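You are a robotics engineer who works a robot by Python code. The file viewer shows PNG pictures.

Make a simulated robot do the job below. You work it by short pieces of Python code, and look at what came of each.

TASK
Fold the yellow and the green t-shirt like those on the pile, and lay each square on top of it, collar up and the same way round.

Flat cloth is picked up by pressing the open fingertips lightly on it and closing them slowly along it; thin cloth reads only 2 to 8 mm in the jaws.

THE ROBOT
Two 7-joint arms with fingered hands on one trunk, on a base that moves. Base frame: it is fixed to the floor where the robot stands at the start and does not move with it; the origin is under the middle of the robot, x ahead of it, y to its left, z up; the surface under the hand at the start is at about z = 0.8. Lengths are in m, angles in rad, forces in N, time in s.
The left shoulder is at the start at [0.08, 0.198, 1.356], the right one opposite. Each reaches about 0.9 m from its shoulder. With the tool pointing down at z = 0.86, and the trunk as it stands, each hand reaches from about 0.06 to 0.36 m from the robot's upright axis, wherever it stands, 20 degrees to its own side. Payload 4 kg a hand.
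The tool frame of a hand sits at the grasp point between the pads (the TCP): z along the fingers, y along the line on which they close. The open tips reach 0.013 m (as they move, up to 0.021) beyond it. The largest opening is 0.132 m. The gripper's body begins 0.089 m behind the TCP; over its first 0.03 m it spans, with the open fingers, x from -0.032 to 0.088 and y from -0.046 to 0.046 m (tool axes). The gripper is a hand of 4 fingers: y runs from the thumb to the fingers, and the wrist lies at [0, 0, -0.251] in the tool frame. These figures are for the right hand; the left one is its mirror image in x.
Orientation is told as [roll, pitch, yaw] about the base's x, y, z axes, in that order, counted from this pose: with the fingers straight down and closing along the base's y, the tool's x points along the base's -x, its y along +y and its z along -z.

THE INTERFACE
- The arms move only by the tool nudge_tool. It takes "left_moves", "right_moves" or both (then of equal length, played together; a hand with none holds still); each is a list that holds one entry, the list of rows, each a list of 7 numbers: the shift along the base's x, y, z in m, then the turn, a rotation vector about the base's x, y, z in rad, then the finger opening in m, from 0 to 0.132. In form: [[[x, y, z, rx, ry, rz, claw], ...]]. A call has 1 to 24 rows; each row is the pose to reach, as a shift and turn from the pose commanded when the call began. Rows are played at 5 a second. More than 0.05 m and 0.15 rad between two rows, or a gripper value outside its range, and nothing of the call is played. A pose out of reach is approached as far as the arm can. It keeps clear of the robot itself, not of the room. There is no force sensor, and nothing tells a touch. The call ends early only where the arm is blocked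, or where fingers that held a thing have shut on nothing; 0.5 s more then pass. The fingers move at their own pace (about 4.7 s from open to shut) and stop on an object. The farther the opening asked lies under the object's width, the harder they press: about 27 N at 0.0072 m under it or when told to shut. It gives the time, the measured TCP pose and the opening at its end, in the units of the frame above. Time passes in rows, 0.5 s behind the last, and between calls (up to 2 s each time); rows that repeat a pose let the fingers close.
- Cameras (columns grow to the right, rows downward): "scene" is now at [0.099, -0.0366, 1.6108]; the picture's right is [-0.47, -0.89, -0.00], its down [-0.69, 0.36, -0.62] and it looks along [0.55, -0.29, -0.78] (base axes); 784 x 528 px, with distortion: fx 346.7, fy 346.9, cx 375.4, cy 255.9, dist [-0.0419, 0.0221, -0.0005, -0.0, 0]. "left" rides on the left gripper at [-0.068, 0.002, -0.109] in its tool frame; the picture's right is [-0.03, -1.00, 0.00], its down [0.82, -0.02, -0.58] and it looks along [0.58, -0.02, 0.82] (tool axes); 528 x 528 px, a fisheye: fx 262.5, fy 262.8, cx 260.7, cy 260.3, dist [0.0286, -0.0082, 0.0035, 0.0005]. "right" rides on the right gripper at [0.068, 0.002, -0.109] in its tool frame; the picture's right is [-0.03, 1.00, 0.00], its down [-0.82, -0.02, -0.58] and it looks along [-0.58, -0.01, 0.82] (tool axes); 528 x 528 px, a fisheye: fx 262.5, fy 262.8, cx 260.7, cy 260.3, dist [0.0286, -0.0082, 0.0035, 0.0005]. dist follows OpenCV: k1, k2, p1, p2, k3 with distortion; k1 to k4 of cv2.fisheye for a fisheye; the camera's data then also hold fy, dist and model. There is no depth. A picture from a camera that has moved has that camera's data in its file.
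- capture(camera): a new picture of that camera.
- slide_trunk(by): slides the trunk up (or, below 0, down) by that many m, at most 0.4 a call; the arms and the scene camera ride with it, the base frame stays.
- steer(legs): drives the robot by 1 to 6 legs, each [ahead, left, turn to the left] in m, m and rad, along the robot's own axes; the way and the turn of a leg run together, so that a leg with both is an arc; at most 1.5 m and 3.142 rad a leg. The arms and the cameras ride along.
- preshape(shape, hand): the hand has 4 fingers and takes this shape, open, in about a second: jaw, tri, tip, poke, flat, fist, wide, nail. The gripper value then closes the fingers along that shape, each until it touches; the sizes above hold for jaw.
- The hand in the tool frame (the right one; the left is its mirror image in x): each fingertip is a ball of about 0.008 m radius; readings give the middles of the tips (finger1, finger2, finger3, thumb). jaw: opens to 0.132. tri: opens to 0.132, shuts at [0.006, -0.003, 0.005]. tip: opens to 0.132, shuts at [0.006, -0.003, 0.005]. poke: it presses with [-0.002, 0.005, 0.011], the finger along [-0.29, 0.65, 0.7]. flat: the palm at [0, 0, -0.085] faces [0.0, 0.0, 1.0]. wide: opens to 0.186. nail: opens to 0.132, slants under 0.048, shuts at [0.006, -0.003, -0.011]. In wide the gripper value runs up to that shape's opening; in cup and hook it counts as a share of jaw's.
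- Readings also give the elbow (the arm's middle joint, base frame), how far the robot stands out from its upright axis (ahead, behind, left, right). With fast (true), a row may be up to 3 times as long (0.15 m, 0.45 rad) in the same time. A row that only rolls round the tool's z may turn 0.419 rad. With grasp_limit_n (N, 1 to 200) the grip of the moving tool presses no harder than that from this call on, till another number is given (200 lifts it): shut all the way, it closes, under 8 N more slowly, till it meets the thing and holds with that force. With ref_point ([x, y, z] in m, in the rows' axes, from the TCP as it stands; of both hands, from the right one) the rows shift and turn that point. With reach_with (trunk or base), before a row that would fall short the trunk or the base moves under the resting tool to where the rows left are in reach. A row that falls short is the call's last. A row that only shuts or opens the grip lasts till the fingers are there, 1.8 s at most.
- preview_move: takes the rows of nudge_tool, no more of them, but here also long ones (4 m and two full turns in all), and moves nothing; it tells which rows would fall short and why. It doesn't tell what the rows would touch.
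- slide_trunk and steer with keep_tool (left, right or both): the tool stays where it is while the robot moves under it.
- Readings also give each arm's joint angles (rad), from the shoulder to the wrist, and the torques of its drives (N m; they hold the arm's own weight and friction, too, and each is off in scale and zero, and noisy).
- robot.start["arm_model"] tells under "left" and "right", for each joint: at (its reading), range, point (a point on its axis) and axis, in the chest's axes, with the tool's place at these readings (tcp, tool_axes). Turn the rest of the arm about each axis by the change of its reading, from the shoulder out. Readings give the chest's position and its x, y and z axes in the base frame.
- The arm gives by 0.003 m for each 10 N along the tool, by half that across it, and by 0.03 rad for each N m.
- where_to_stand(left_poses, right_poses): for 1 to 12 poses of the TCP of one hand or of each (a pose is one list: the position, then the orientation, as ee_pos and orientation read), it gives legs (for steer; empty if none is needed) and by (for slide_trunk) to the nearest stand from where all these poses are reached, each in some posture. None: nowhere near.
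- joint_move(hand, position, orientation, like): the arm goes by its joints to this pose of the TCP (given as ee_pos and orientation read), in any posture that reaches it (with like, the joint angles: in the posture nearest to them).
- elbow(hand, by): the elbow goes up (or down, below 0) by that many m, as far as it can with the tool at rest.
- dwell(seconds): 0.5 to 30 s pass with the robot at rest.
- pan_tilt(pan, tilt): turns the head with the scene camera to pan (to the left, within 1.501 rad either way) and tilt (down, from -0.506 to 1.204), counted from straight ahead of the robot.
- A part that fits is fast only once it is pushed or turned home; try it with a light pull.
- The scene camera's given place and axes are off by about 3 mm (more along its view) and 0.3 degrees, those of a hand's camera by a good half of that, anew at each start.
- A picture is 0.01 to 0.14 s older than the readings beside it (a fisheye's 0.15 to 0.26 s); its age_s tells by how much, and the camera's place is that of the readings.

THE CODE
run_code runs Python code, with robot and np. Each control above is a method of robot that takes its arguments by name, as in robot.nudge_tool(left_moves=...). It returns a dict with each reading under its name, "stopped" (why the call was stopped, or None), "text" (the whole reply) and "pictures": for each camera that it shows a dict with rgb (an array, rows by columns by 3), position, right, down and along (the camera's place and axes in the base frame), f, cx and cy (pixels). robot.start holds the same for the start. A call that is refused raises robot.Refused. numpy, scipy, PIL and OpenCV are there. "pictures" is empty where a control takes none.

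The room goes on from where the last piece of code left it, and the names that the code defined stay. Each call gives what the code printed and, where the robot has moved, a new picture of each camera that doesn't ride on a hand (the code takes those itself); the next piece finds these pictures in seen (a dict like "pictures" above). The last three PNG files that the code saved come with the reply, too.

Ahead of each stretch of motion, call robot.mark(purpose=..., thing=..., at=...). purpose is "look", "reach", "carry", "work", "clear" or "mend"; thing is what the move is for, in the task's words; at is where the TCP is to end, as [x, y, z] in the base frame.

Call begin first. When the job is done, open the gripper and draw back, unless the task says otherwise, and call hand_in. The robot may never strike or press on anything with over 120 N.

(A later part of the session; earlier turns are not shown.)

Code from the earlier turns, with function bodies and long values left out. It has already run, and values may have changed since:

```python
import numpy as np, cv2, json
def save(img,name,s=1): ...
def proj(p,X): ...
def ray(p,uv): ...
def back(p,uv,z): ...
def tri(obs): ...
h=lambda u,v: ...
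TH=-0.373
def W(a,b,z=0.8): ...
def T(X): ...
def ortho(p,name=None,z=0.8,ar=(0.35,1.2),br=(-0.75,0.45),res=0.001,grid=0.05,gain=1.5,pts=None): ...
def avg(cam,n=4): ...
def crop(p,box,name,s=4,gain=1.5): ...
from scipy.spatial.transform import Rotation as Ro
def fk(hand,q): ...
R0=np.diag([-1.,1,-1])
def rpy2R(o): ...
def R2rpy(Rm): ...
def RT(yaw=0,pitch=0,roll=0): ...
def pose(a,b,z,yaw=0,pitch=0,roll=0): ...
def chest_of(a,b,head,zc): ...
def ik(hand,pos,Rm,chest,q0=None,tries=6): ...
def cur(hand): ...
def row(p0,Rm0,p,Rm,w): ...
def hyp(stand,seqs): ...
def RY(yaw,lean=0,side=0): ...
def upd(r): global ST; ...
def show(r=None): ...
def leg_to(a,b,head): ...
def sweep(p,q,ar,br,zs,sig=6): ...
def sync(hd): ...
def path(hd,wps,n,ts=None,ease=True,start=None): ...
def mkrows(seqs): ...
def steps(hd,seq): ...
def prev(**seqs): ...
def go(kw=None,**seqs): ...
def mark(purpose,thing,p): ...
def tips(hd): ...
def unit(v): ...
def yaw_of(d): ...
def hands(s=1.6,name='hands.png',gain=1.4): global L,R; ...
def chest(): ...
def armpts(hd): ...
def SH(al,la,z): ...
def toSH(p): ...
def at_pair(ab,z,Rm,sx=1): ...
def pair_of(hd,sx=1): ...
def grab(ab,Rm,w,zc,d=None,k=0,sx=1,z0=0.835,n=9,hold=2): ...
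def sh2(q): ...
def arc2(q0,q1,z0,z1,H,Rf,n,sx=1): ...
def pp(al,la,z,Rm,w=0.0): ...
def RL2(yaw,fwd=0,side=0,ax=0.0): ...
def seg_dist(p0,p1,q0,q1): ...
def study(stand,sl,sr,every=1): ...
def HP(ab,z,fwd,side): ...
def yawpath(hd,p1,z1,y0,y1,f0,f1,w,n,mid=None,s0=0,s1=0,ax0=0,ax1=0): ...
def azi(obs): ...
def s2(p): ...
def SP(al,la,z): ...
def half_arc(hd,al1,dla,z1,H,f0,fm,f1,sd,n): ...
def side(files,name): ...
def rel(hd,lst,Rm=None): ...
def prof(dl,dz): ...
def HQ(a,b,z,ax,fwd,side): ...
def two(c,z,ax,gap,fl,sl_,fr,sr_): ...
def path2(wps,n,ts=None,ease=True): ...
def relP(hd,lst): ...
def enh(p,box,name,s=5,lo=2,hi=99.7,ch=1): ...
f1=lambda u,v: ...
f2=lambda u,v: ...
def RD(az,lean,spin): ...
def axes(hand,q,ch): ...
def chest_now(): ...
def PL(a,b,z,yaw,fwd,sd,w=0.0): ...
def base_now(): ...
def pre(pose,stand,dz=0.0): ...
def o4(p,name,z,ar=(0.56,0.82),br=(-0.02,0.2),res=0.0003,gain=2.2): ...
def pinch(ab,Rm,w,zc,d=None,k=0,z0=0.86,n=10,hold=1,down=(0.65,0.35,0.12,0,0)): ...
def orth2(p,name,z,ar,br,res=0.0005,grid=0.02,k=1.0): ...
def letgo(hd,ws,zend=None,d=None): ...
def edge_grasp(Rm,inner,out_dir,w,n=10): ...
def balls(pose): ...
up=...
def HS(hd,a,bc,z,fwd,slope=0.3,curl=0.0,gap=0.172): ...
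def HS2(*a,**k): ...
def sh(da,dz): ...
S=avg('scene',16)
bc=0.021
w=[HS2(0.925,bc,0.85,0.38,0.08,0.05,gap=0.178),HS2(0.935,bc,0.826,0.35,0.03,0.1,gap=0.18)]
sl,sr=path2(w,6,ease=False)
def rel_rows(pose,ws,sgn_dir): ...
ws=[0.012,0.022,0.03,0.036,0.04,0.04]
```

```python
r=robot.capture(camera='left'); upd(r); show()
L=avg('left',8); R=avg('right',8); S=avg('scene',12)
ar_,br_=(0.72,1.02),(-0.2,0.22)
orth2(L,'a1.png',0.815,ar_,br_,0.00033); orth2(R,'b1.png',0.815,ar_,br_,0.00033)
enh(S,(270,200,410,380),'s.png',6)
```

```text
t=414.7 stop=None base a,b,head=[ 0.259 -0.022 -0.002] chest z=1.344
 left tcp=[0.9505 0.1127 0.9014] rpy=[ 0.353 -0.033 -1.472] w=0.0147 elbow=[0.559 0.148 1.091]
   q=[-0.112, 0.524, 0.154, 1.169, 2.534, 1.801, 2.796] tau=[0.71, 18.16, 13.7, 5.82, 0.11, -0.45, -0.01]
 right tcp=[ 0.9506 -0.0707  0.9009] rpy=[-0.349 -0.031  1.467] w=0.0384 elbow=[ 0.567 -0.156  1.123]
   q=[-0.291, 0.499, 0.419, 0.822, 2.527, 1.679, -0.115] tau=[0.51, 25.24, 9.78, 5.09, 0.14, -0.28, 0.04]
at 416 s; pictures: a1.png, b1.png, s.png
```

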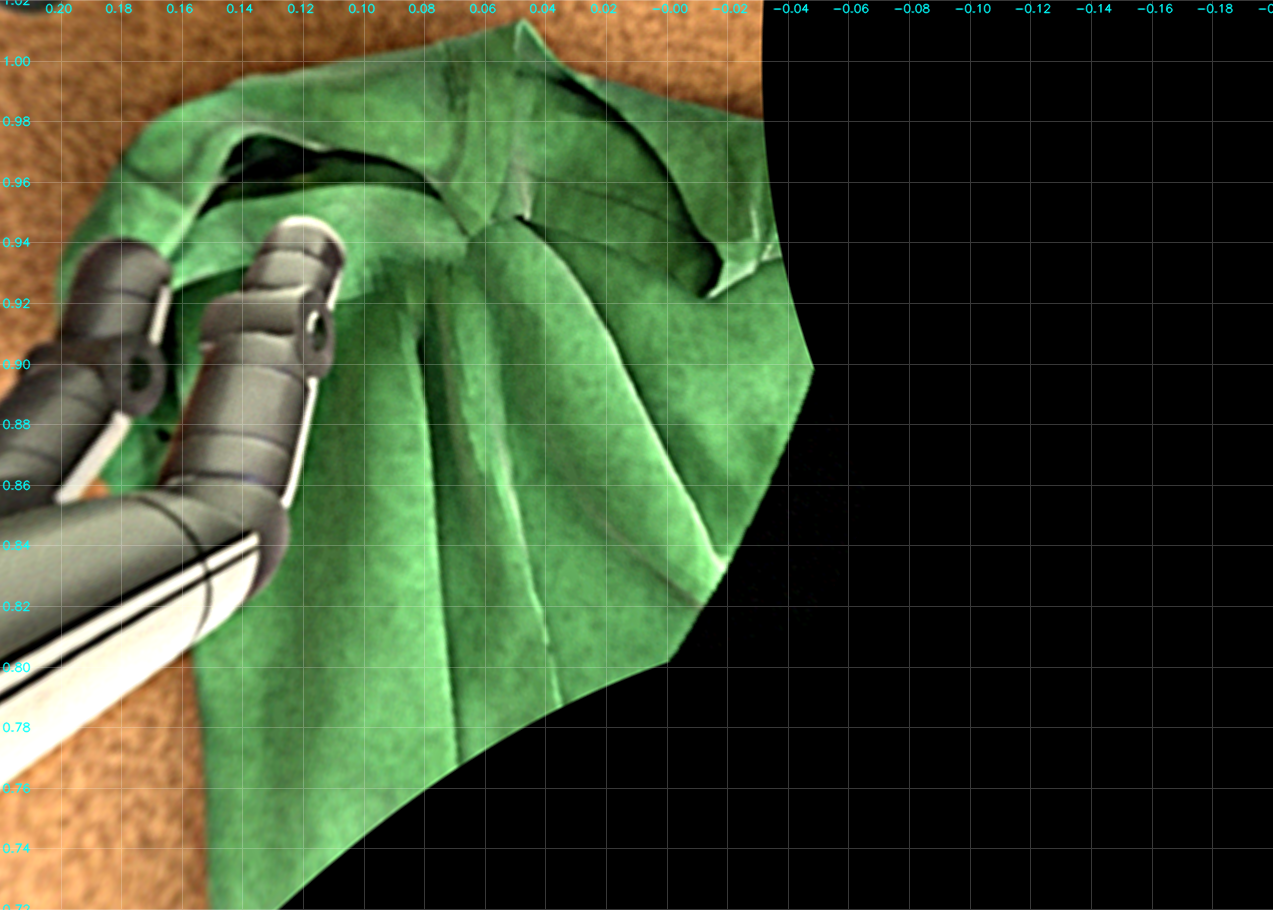

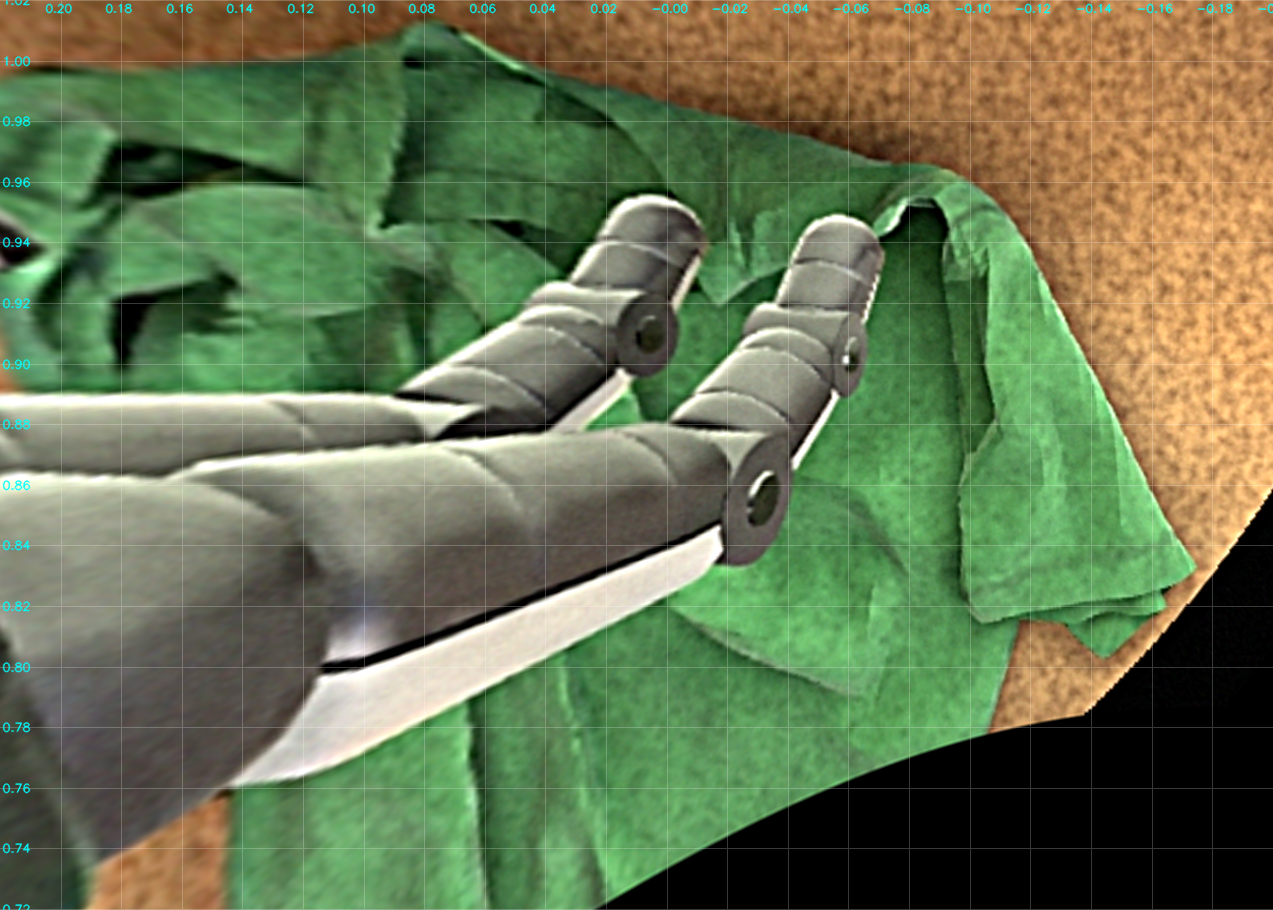

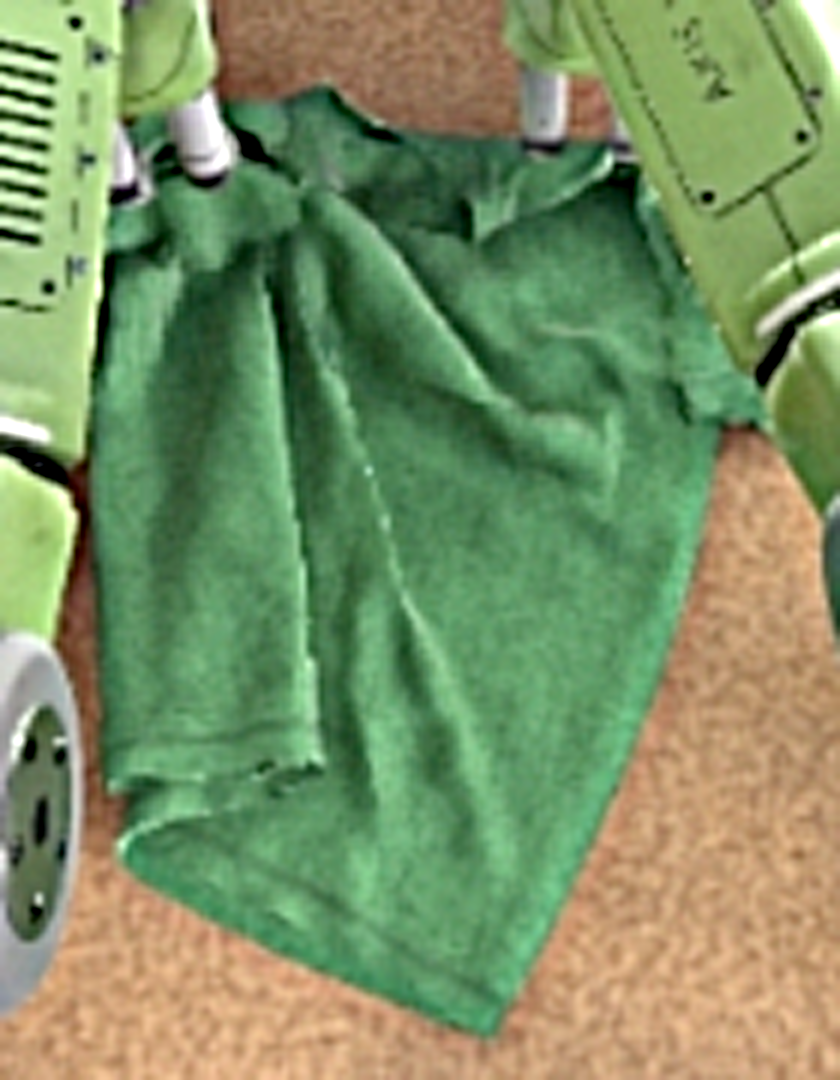

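```python
mark('reach','green t-shirt',W(0.585,0.0,0.89))
r=upd(robot.steer(legs=[leg_to(0.195,-0.005,0.0)])); print(r['stopped']); sync('left'); sync('right')
sl=path('left',[(W(0.80,0.17,0.93),RL2(4.1,0.25,-0.05),0.05),(W(0.66,0.215,0.92),RL2(np.pi,0.1,0.0),0.052)],17,ts=[1,2.3])
sr=path('right',[(W(0.76,-0.06,0.935),RL2(0.7,0.25,0.05),0.05),(W(0.585,-0.025,0.90),RL2(-0.45,0.08,0.0),0.052)],17,ts=[1,2.4])
if r['stopped'] is None and prev(left=sl,right=sr):
    ok=go(left=sl,right=sr); show(); hands()
    S=avg('scene',12); orth2(S,'o.png',0.806,(0.5,1.04),(-0.22,0.26),0.00045,k=1.0)
```

```text
None
{'left': (np.float64(0.018), 0.13), 'right': (np.float64(0.023), 0.15)} every row is in reach
t=421.4 stop=None base a,b,head=[ 0.199 -0.005 -0.003] chest z=1.344
 left tcp=[0.6629 0.2144 0.9187] rpy=[0.    0.098 3.145] w=0.0520 elbow=[0.351 0.195 1.058]
   q=[0.07, -0.279, 0.827, 1.513, 2.11, 2.569, 0.473] tau=[0.51, 9.65, 13.32, 5.22, 0.01, -0.06, 0.01]
 right tcp=[ 0.5881 -0.0263  0.8981] rpy=[ 0.037 -0.072 -0.456] w=0.0495 elbow=[ 0.321 -0.177  1.042]
   q=[-0.555, -0.281, 0.672, 1.656, 2.032, 2.602, 1.491] tau=[0.65, 11.49, 7.78, 4.24, 0.11, 0.2, -0.05]
at 421 s; pictures: scene, hands.png, o.png
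```

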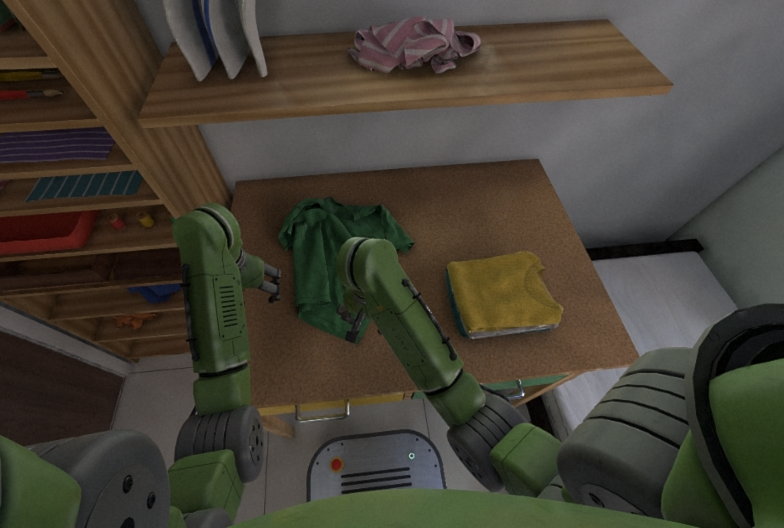

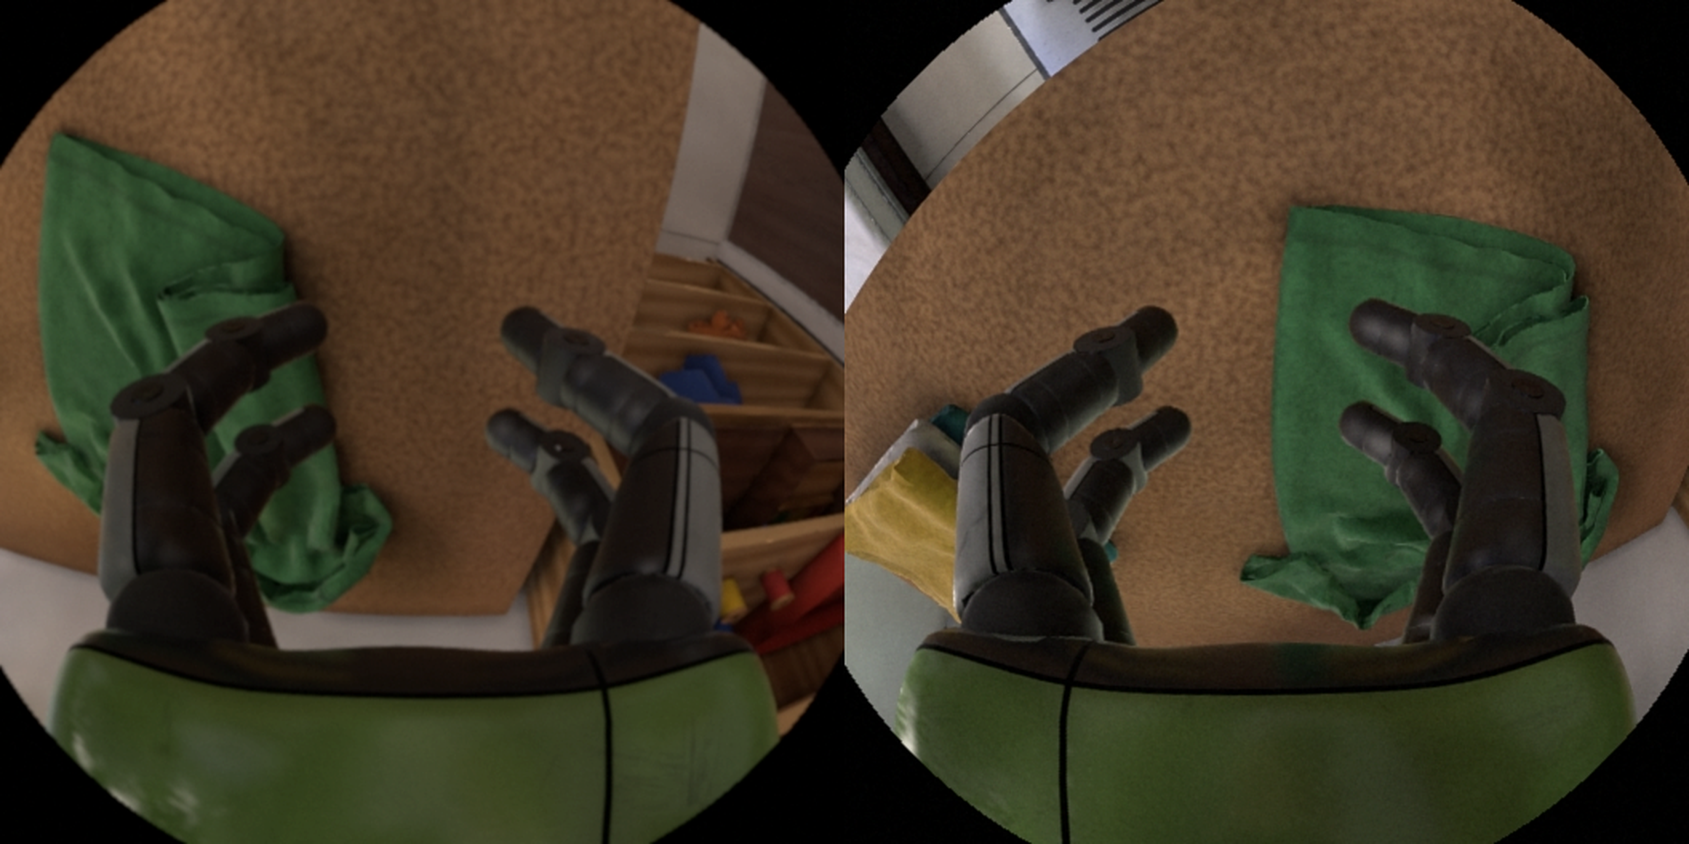

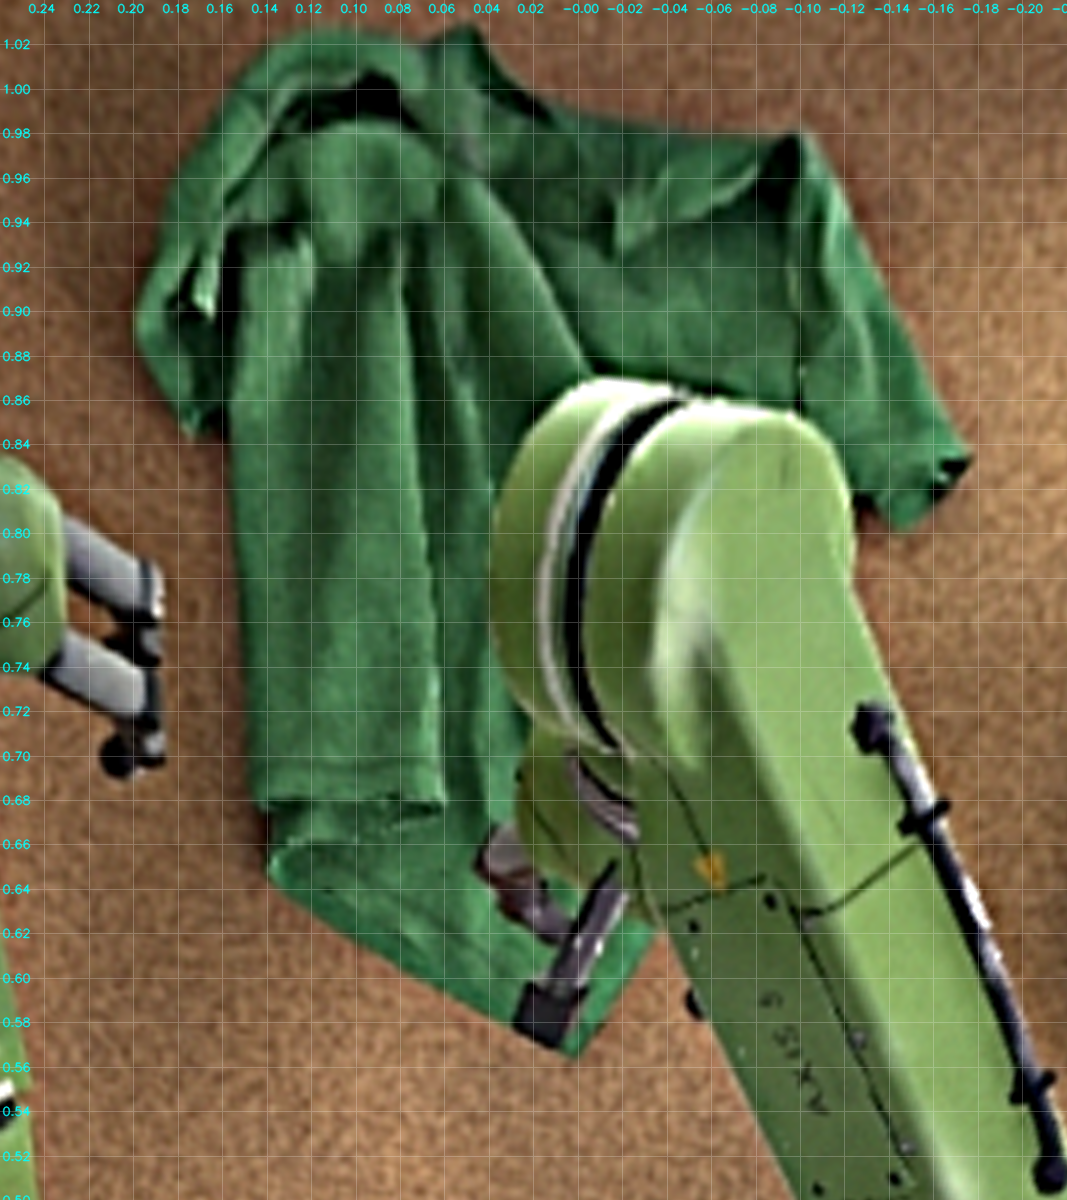

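```python
R=avg('right',6)
c0=T(back(R,((1291-845)/1.6,207/1.6),0.804))[0]; c1=T(back(R,((1276-845)/1.6,350/1.6),0.805))[0]; print(c0,c1)
ds=unit(c1[:2]-c0[:2]); nin=np.array([-ds[1],ds[0]]); yw=np.arctan2(ds[1],ds[0]); print(ds,nin,yw)
w0=0.052; ctr=c0[:2]+0.034*ds+(-0.013+0.008+w0/2)*nin
Rm=RY(yw,0.04)
h0,g=pinch(ctr,Rm,w0,0.8088,d=nin,k=1,z0=0.845)
sr=path('right',[h0],3,ease=False)+g
print(balls(g[4]).tolist())
if prev(right=sr):
    mark('reach','green t-shirt',g[-1][0]); ok=go(right=sr); show(); print(np.round(tips('right'),3)); hands()
```

```text
[0.5621953  0.00552251 0.804     ] [ 0.62793595 -0.0352907   0.805     ]
[ 0.84958996 -0.52744374] [0.52744374 0.84958996] -0.555588926853259
[[0.605, 0.044, 0.809], [0.635, 0.025, 0.81], [0.569, -0.014, 0.809], [0.6, -0.033, 0.81]]
{'right': (np.float64(0.02), 0.039)} every row is in reach
t=425.4 stop=None base a,b,head=[ 0.199 -0.005 -0.003] chest z=1.344
 left tcp=[0.6627 0.2142 0.9189] rpy=[2.000e-03 9.800e-02 3.145e+00] w=0.0520 elbow=[0.351 0.195 1.058]
   q=[0.07, -0.279, 0.827, 1.511, 2.11, 2.569, 0.473] tau=[0.48, 9.17, 12.81, 5.44, 0.08, -0.11, -0.04]
 right tcp=[0.6173 0.0257 0.8137] rpy=[-0.002 -0.042 -0.557] w=0.0118 elbow=[ 0.359 -0.146  1.032]
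   q=[-0.625, 0.042, 0.318, 1.438, 2.306, 2.231, 1.944] tau=[0.58, 15.18, 7.32, 4.17, 0.43, 0.18, -0.03]

[[0.604 0.04  0.811]
 [0.636 0.022 0.812]
 [0.628 0.009 0.812]
 [0.596 0.027 0.81 ]]
at 426 s; pictures: scene, hands.png
```

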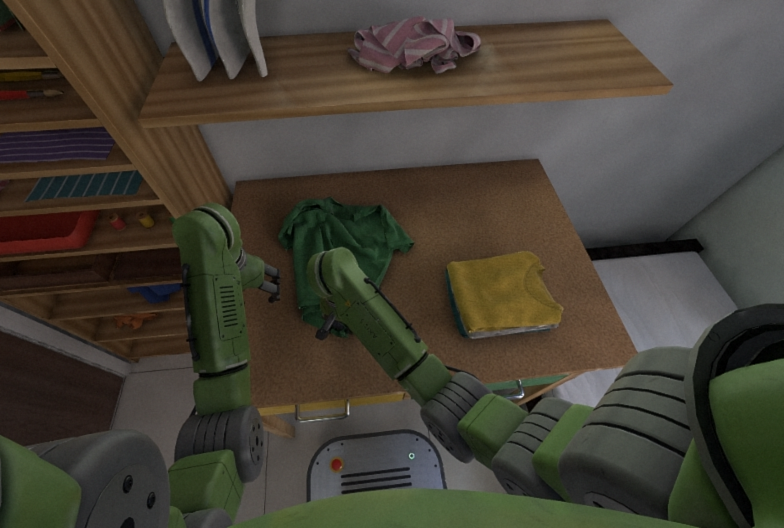

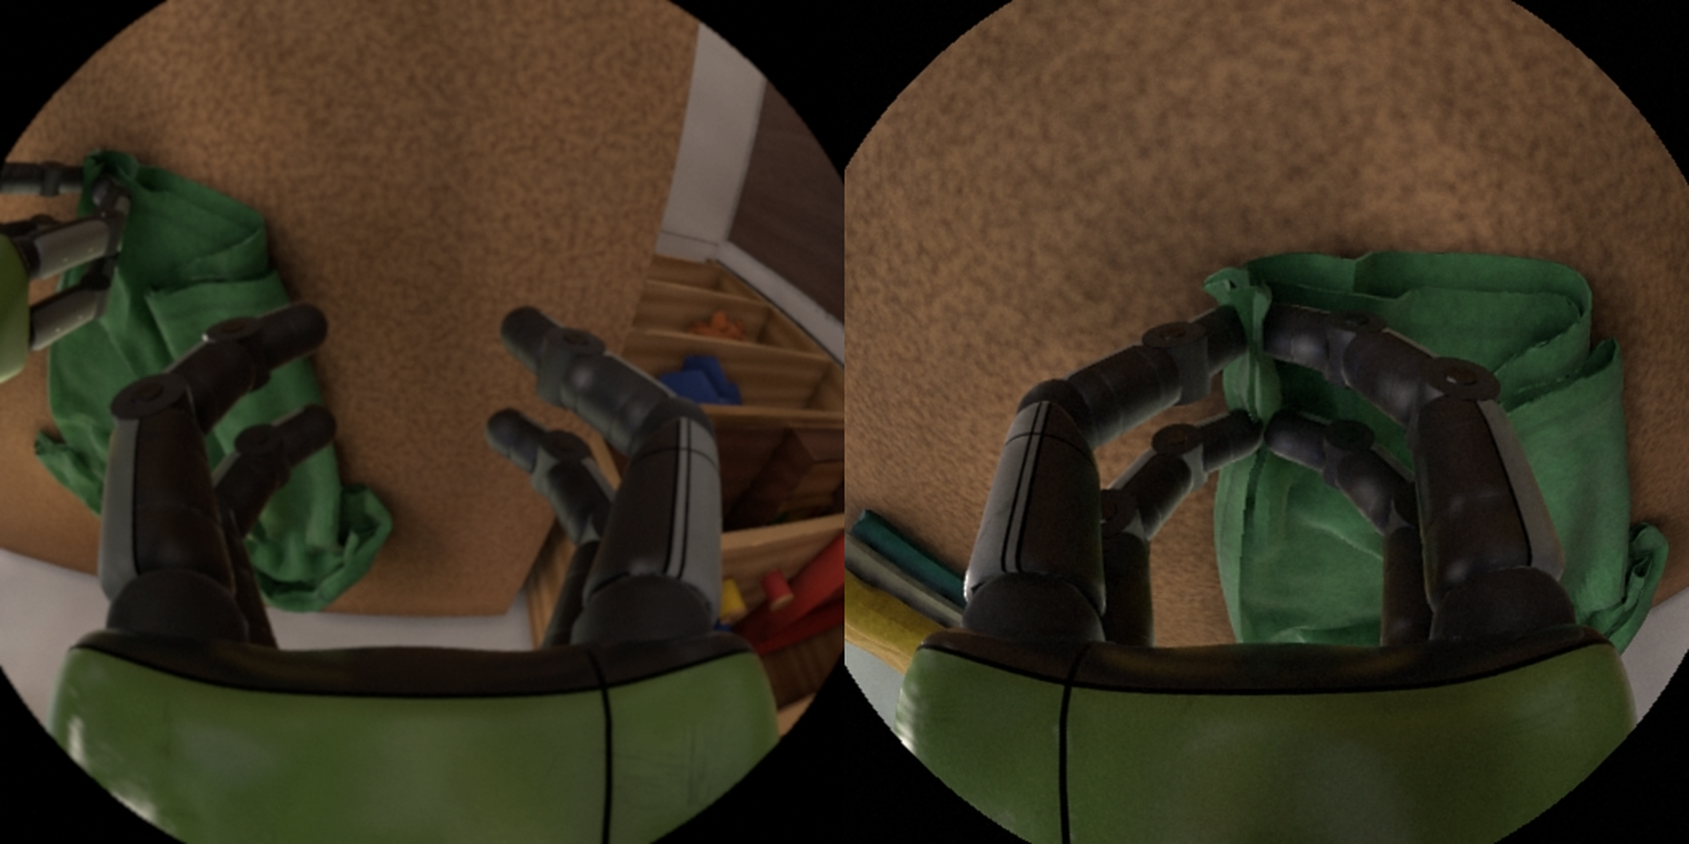

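```python
sr=path('right',[(W(0.607,0.0,0.828),RY(-0.45,0.03),0.0),(W(0.575,-0.095,0.828),RY(-0.05,0.0),0.0)],10,ts=[1,4])
sl=path('left',[(W(0.68,0.165,0.895),RL2(np.pi,0.08,0.0),0.052)],10)
if prev(left=sl,right=sr):
    mark('work','green t-shirt',sr[-1][0]); ok=go(left=sl,right=sr); show(); hands()
    L=avg('left',6); orth2(L,'a1.png',0.808,(0.54,0.86),(-0.02,0.22),0.0003)
```

```text
{'left': (np.float64(0.008), 0.003), 'right': (np.float64(0.017), 0.068)} every row is in reach
t=428.3 stop=None base a,b,head=[ 0.199 -0.005 -0.003] chest z=1.344
 left tcp=[0.683  0.1644 0.8936] rpy=[-2.000e-03  7.700e-02  3.145e+00] w=0.0520 elbow=[0.369 0.184 1.052]
   q=[-0.066, -0.154, 0.686, 1.463, 2.166, 2.477, 0.675] tau=[0.76, 10.21, 13.03, 5.62, 0.08, -0.03, -0.07]
 right tcp=[ 0.5781 -0.0962  0.8266] rpy=[ 0.002 -0.002 -0.051] w=0.0116 elbow=[ 0.291 -0.2    1.027]
   q=[-0.351, -0.318, 0.508, 1.669, 2.262, 2.358, 1.089] tau=[-0.34, 9.03, 6.94, 4.65, 0.12, 0.25, 0.05]
at 428 s; pictures: scene, hands.png, a1.png
```

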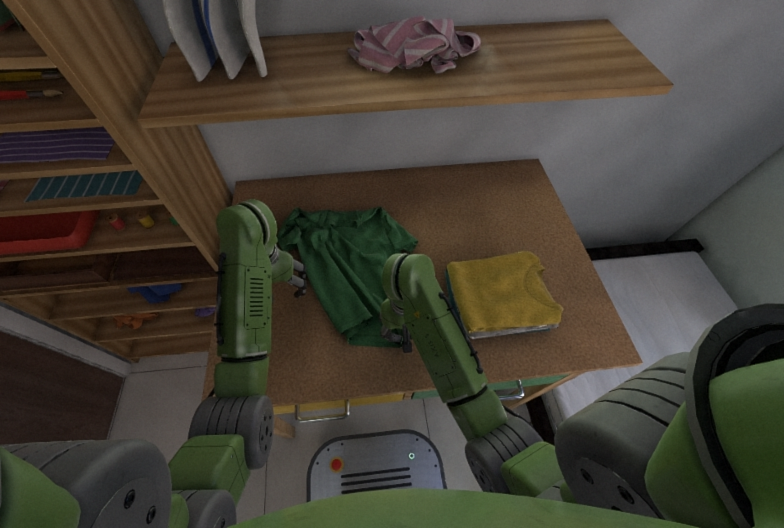

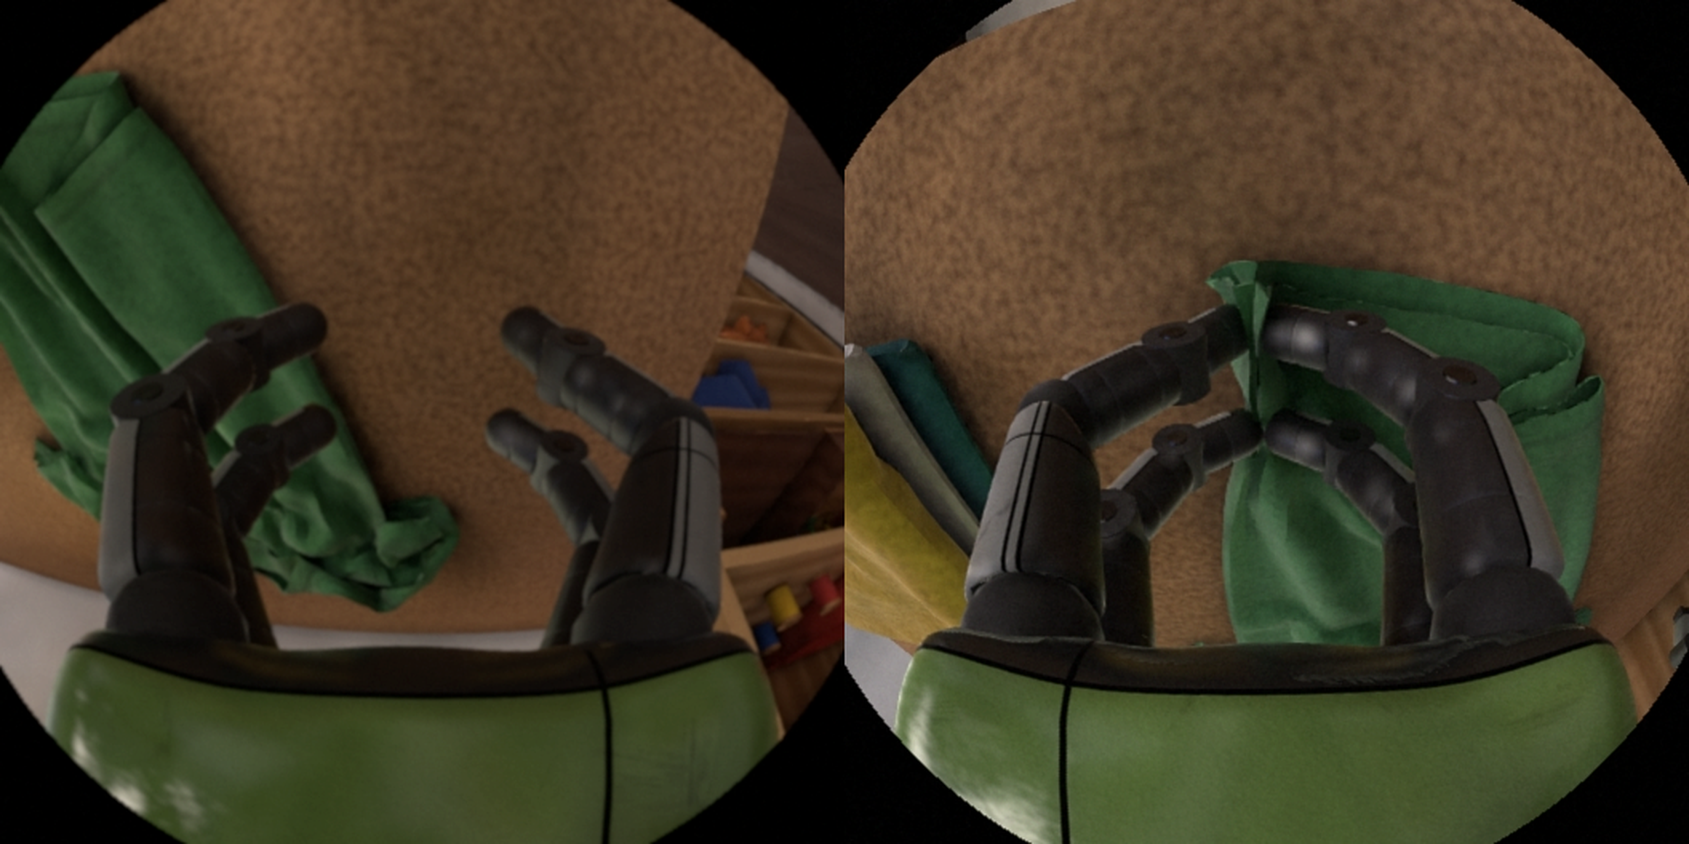

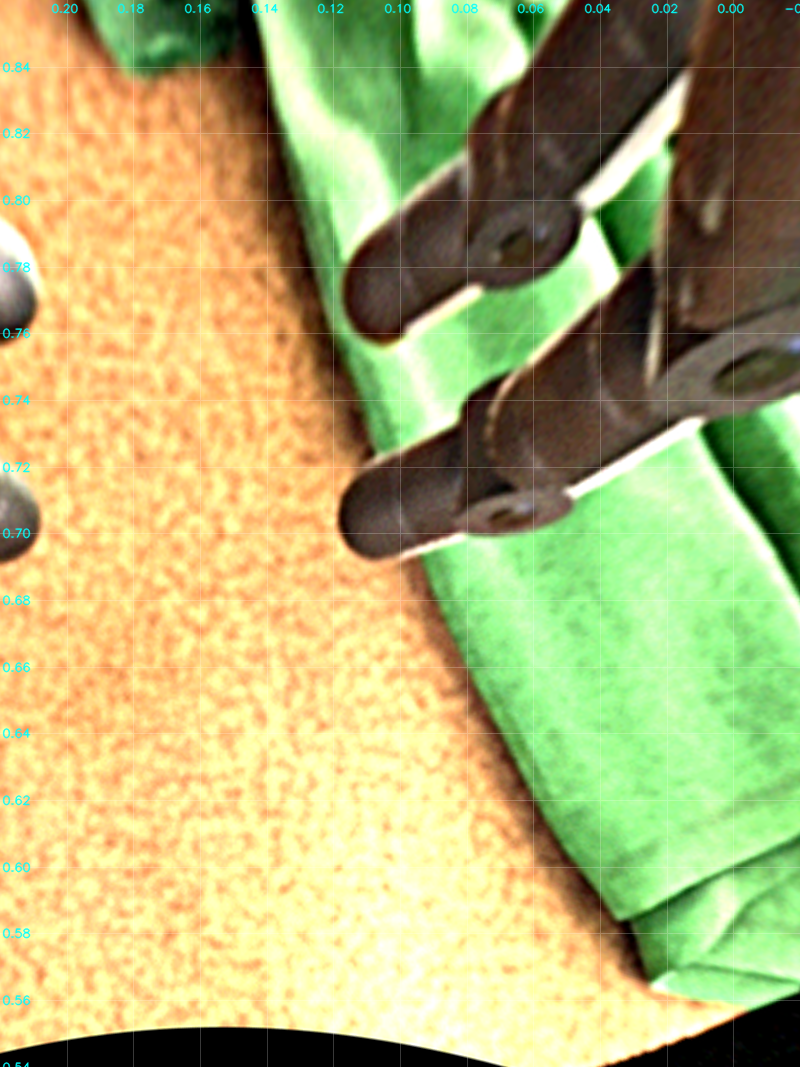

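```python
R=avg('right',6); S=avg('scene',8)
X,e=tri([(L,(138/1.6,109/1.6)),(R,((1602-845)/1.6,378/1.6))]); print('corner',np.round(T(X),3),e)
X,e=tri([(L,(120/1.6,72/1.6)),(R,((1582-845)/1.6,325/1.6))]); print('under fold',np.round(T(X),3),e)
enh(L,(0,30,200,230),'l.png',5); enh(R,(330,150,528,350),'r.png',5); side(['l.png','r.png'],'lr.png')
orth2(S,'o.png',0.808,(0.5,1.04),(-0.22,0.26),0.00045,k=1.0)
```

```text
corner [0.586 0.041 0.818] [array([ 0.3, -1. ]), array([-0.5,  1. ])]
under fold [0.565 0.028 0.811] [array([ 0. , -0.1]), array([-0.1,  0.1])]
at 428 s; pictures: lr.png, o.png
```

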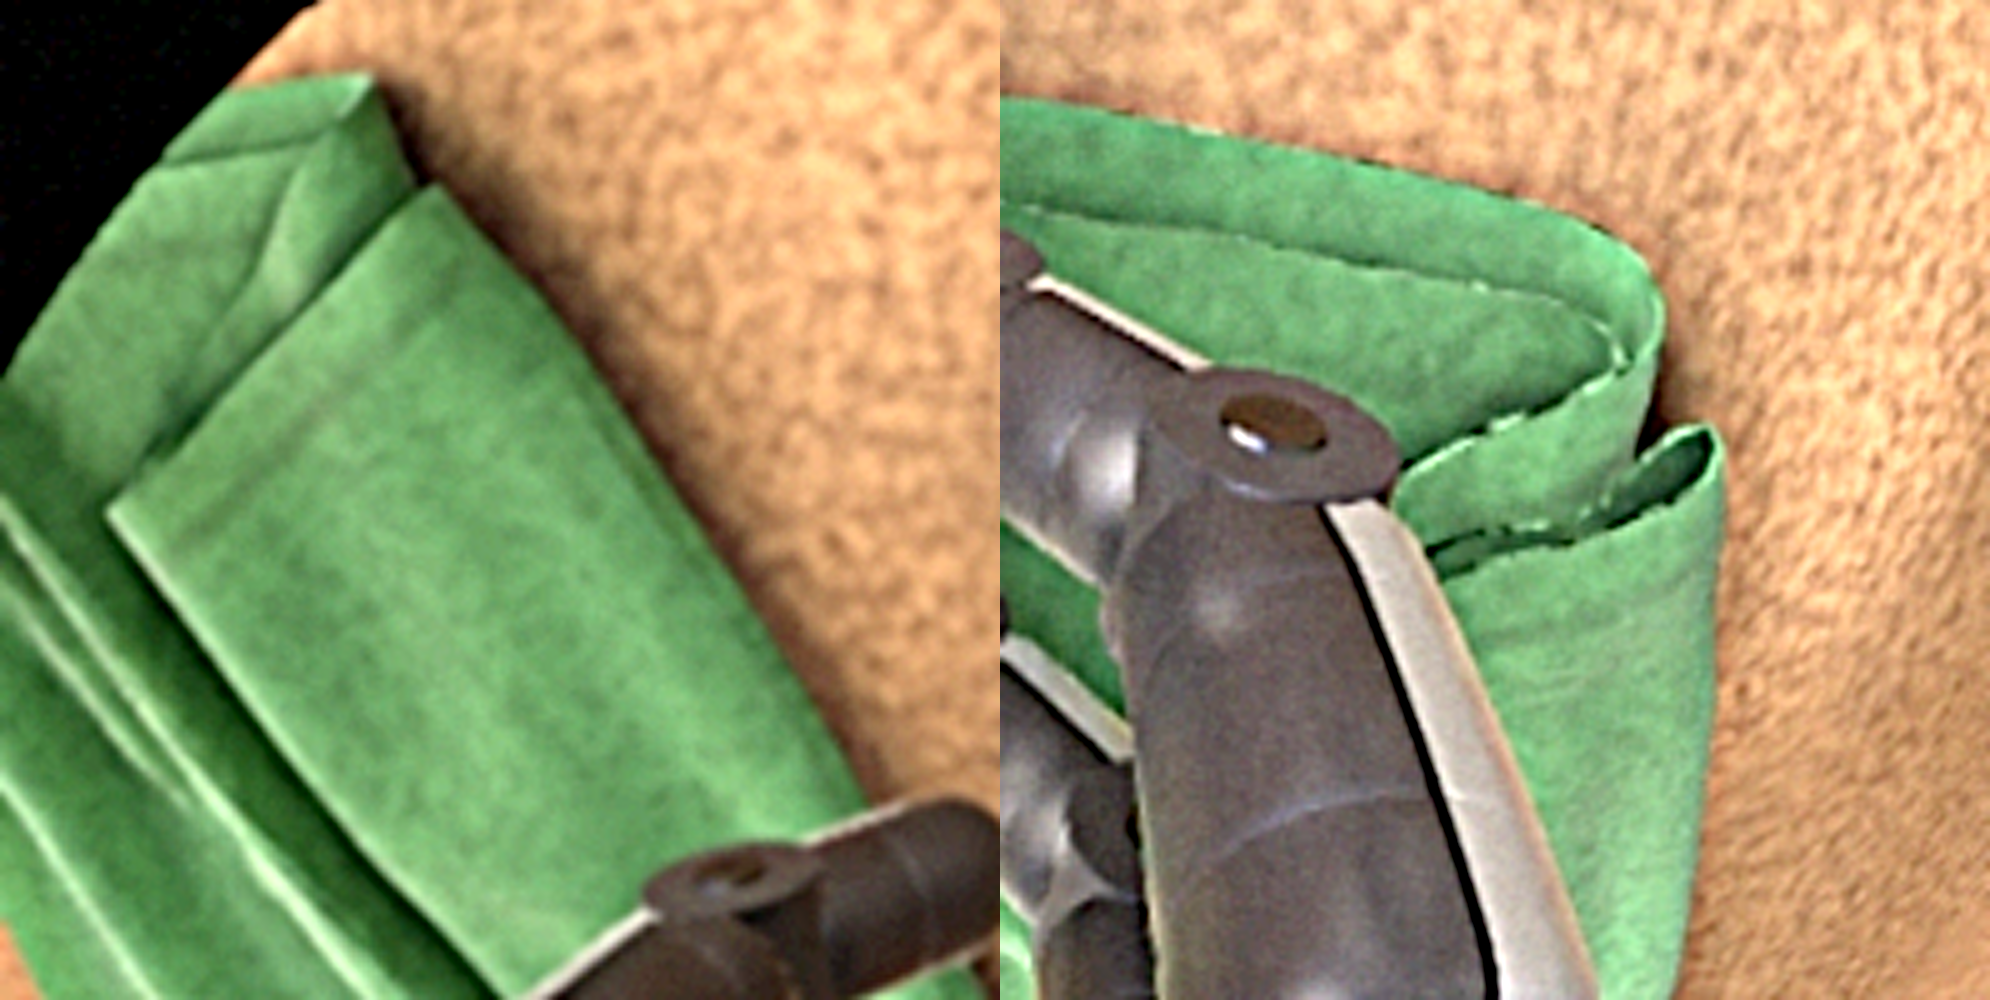

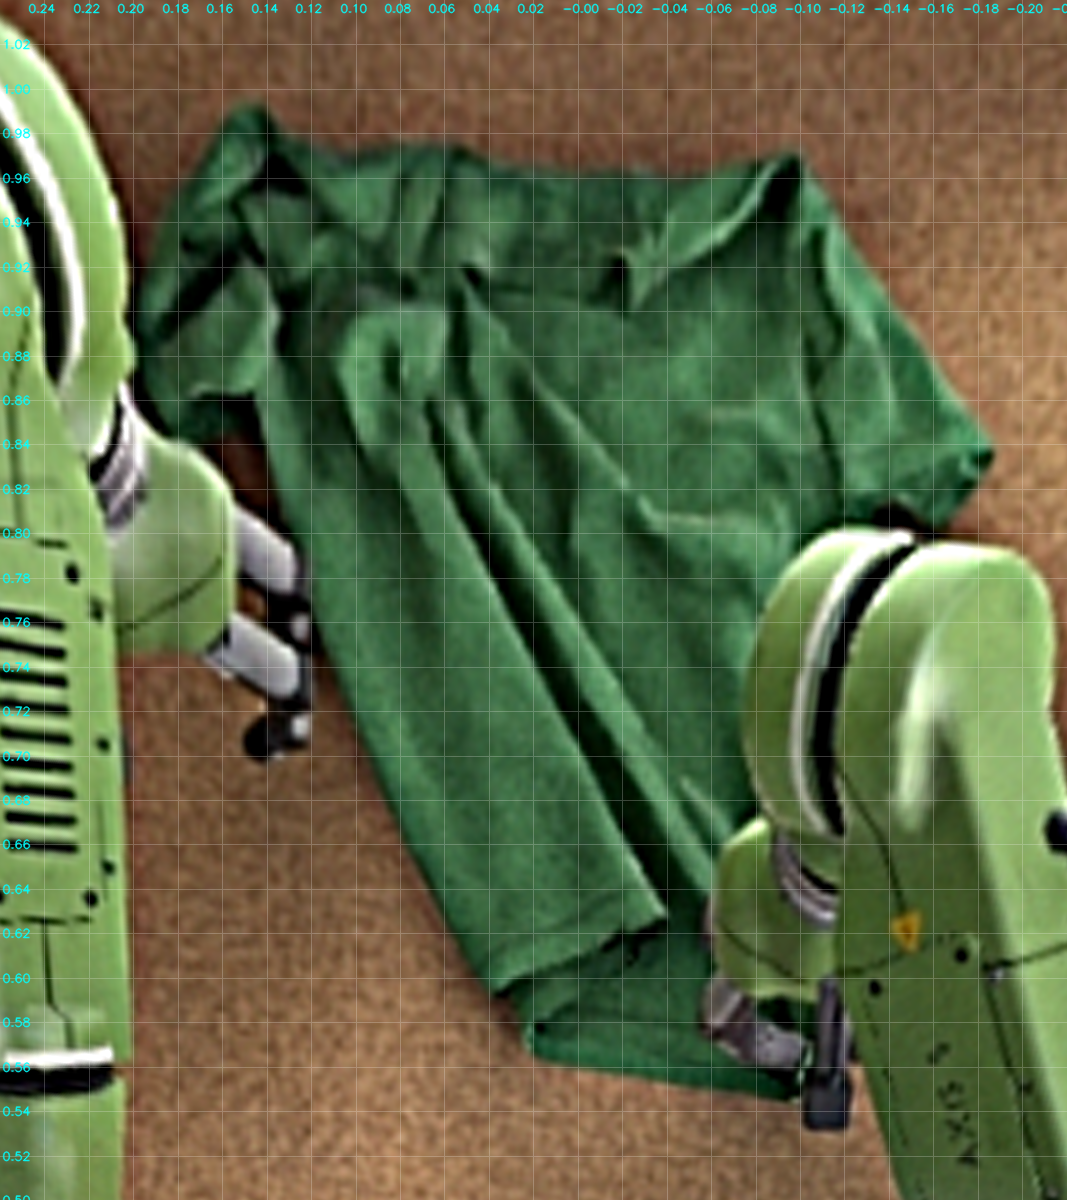

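```python
def by_inner(inner,Rm,out_dir,w):
    u=Rm[:,1]*np.sign(T(Rm[:,1])[:2]@np.array(out_dir))
    return (W(*inner)+u*(0.008+max(w,0.004)/2)-Rm@np.array([0,0,0.005]),Rm,w)
def RT(ax,yaw,fw,tilt): return (Ro.from_euler('z',TH+ax)*Ro.from_euler('y',-fw)*Ro.from_euler('x',tilt)*Ro.from_euler('z',yaw)).as_matrix()@R0
ds=np.array([np.cos(0.52),np.sin(0.52)]); no=np.array([-ds[1],ds[0]])
i0=np.array([0.586,0.041])+0.037*ds-0.046*no; w0=0.05
st_=by_inner(np.r_[i0,0.817],RT(0.52,np.pi,0.0,-0.05),no,w0)
sl=path('left',[up(st_,0.04),st_],10,ts=[2.5,3.5])+[st_]
for f in np.linspace(0,1,9)[1:]:
    z_=np.interp(f,[0,0.35,0.75,1],[0.817,0.8155,0.8092,0.8088])
    sl.append(by_inner(np.r_[i0+f*0.095*np.array([-0.27,0.963]),z_],RT(0.52-0.27*f,np.pi,0.0,np.interp(f,[0,0.35,0.75],[-0.05,-0.04,0])),no,w0))
print(balls(st_).tolist(),balls(sl[-1]).tolist())
if prev(left=sl):
    mark('work','green t-shirt',sl[-1][0]); ok=go(left=sl); show(); hands()
```

```text
[[0.657, 0.028, 0.817], [0.625, 0.011, 0.817], [0.624, 0.086, 0.814], [0.593, 0.068, 0.814]] [[0.633, 0.115, 0.809], [0.598, 0.106, 0.809], [0.616, 0.179, 0.809], [0.582, 0.17, 0.809]]
{'left': (np.float64(0.027), 0.094)} every row is in reach
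t=432.6 stop=None base a,b,head=[ 0.199 -0.005 -0.003] chest z=1.344
 left tcp=[0.6098 0.1398 0.8153] rpy=[1.400e-02 2.000e-03 3.391e+00] w=0.0508 elbow=[0.307 0.187 1.023]
   q=[-0.14, -0.234, 0.424, 1.642, 2.311, 2.304, 1.122] tau=[2.03, 5.59, 8.81, 3.1, -0.93, -0.52, -0.07]
 right tcp=[ 0.5778 -0.0967  0.8267] rpy=[ 0.002 -0.002 -0.051] w=0.0116 elbow=[ 0.292 -0.199  1.027]
   q=[-0.351, -0.316, 0.506, 1.667, 2.262, 2.356, 1.089] tau=[0.29, 9.33, 6.51, 4.31, 0.15, 0.14, -0.04]
at 433 s; pictures: scene, hands.png
```

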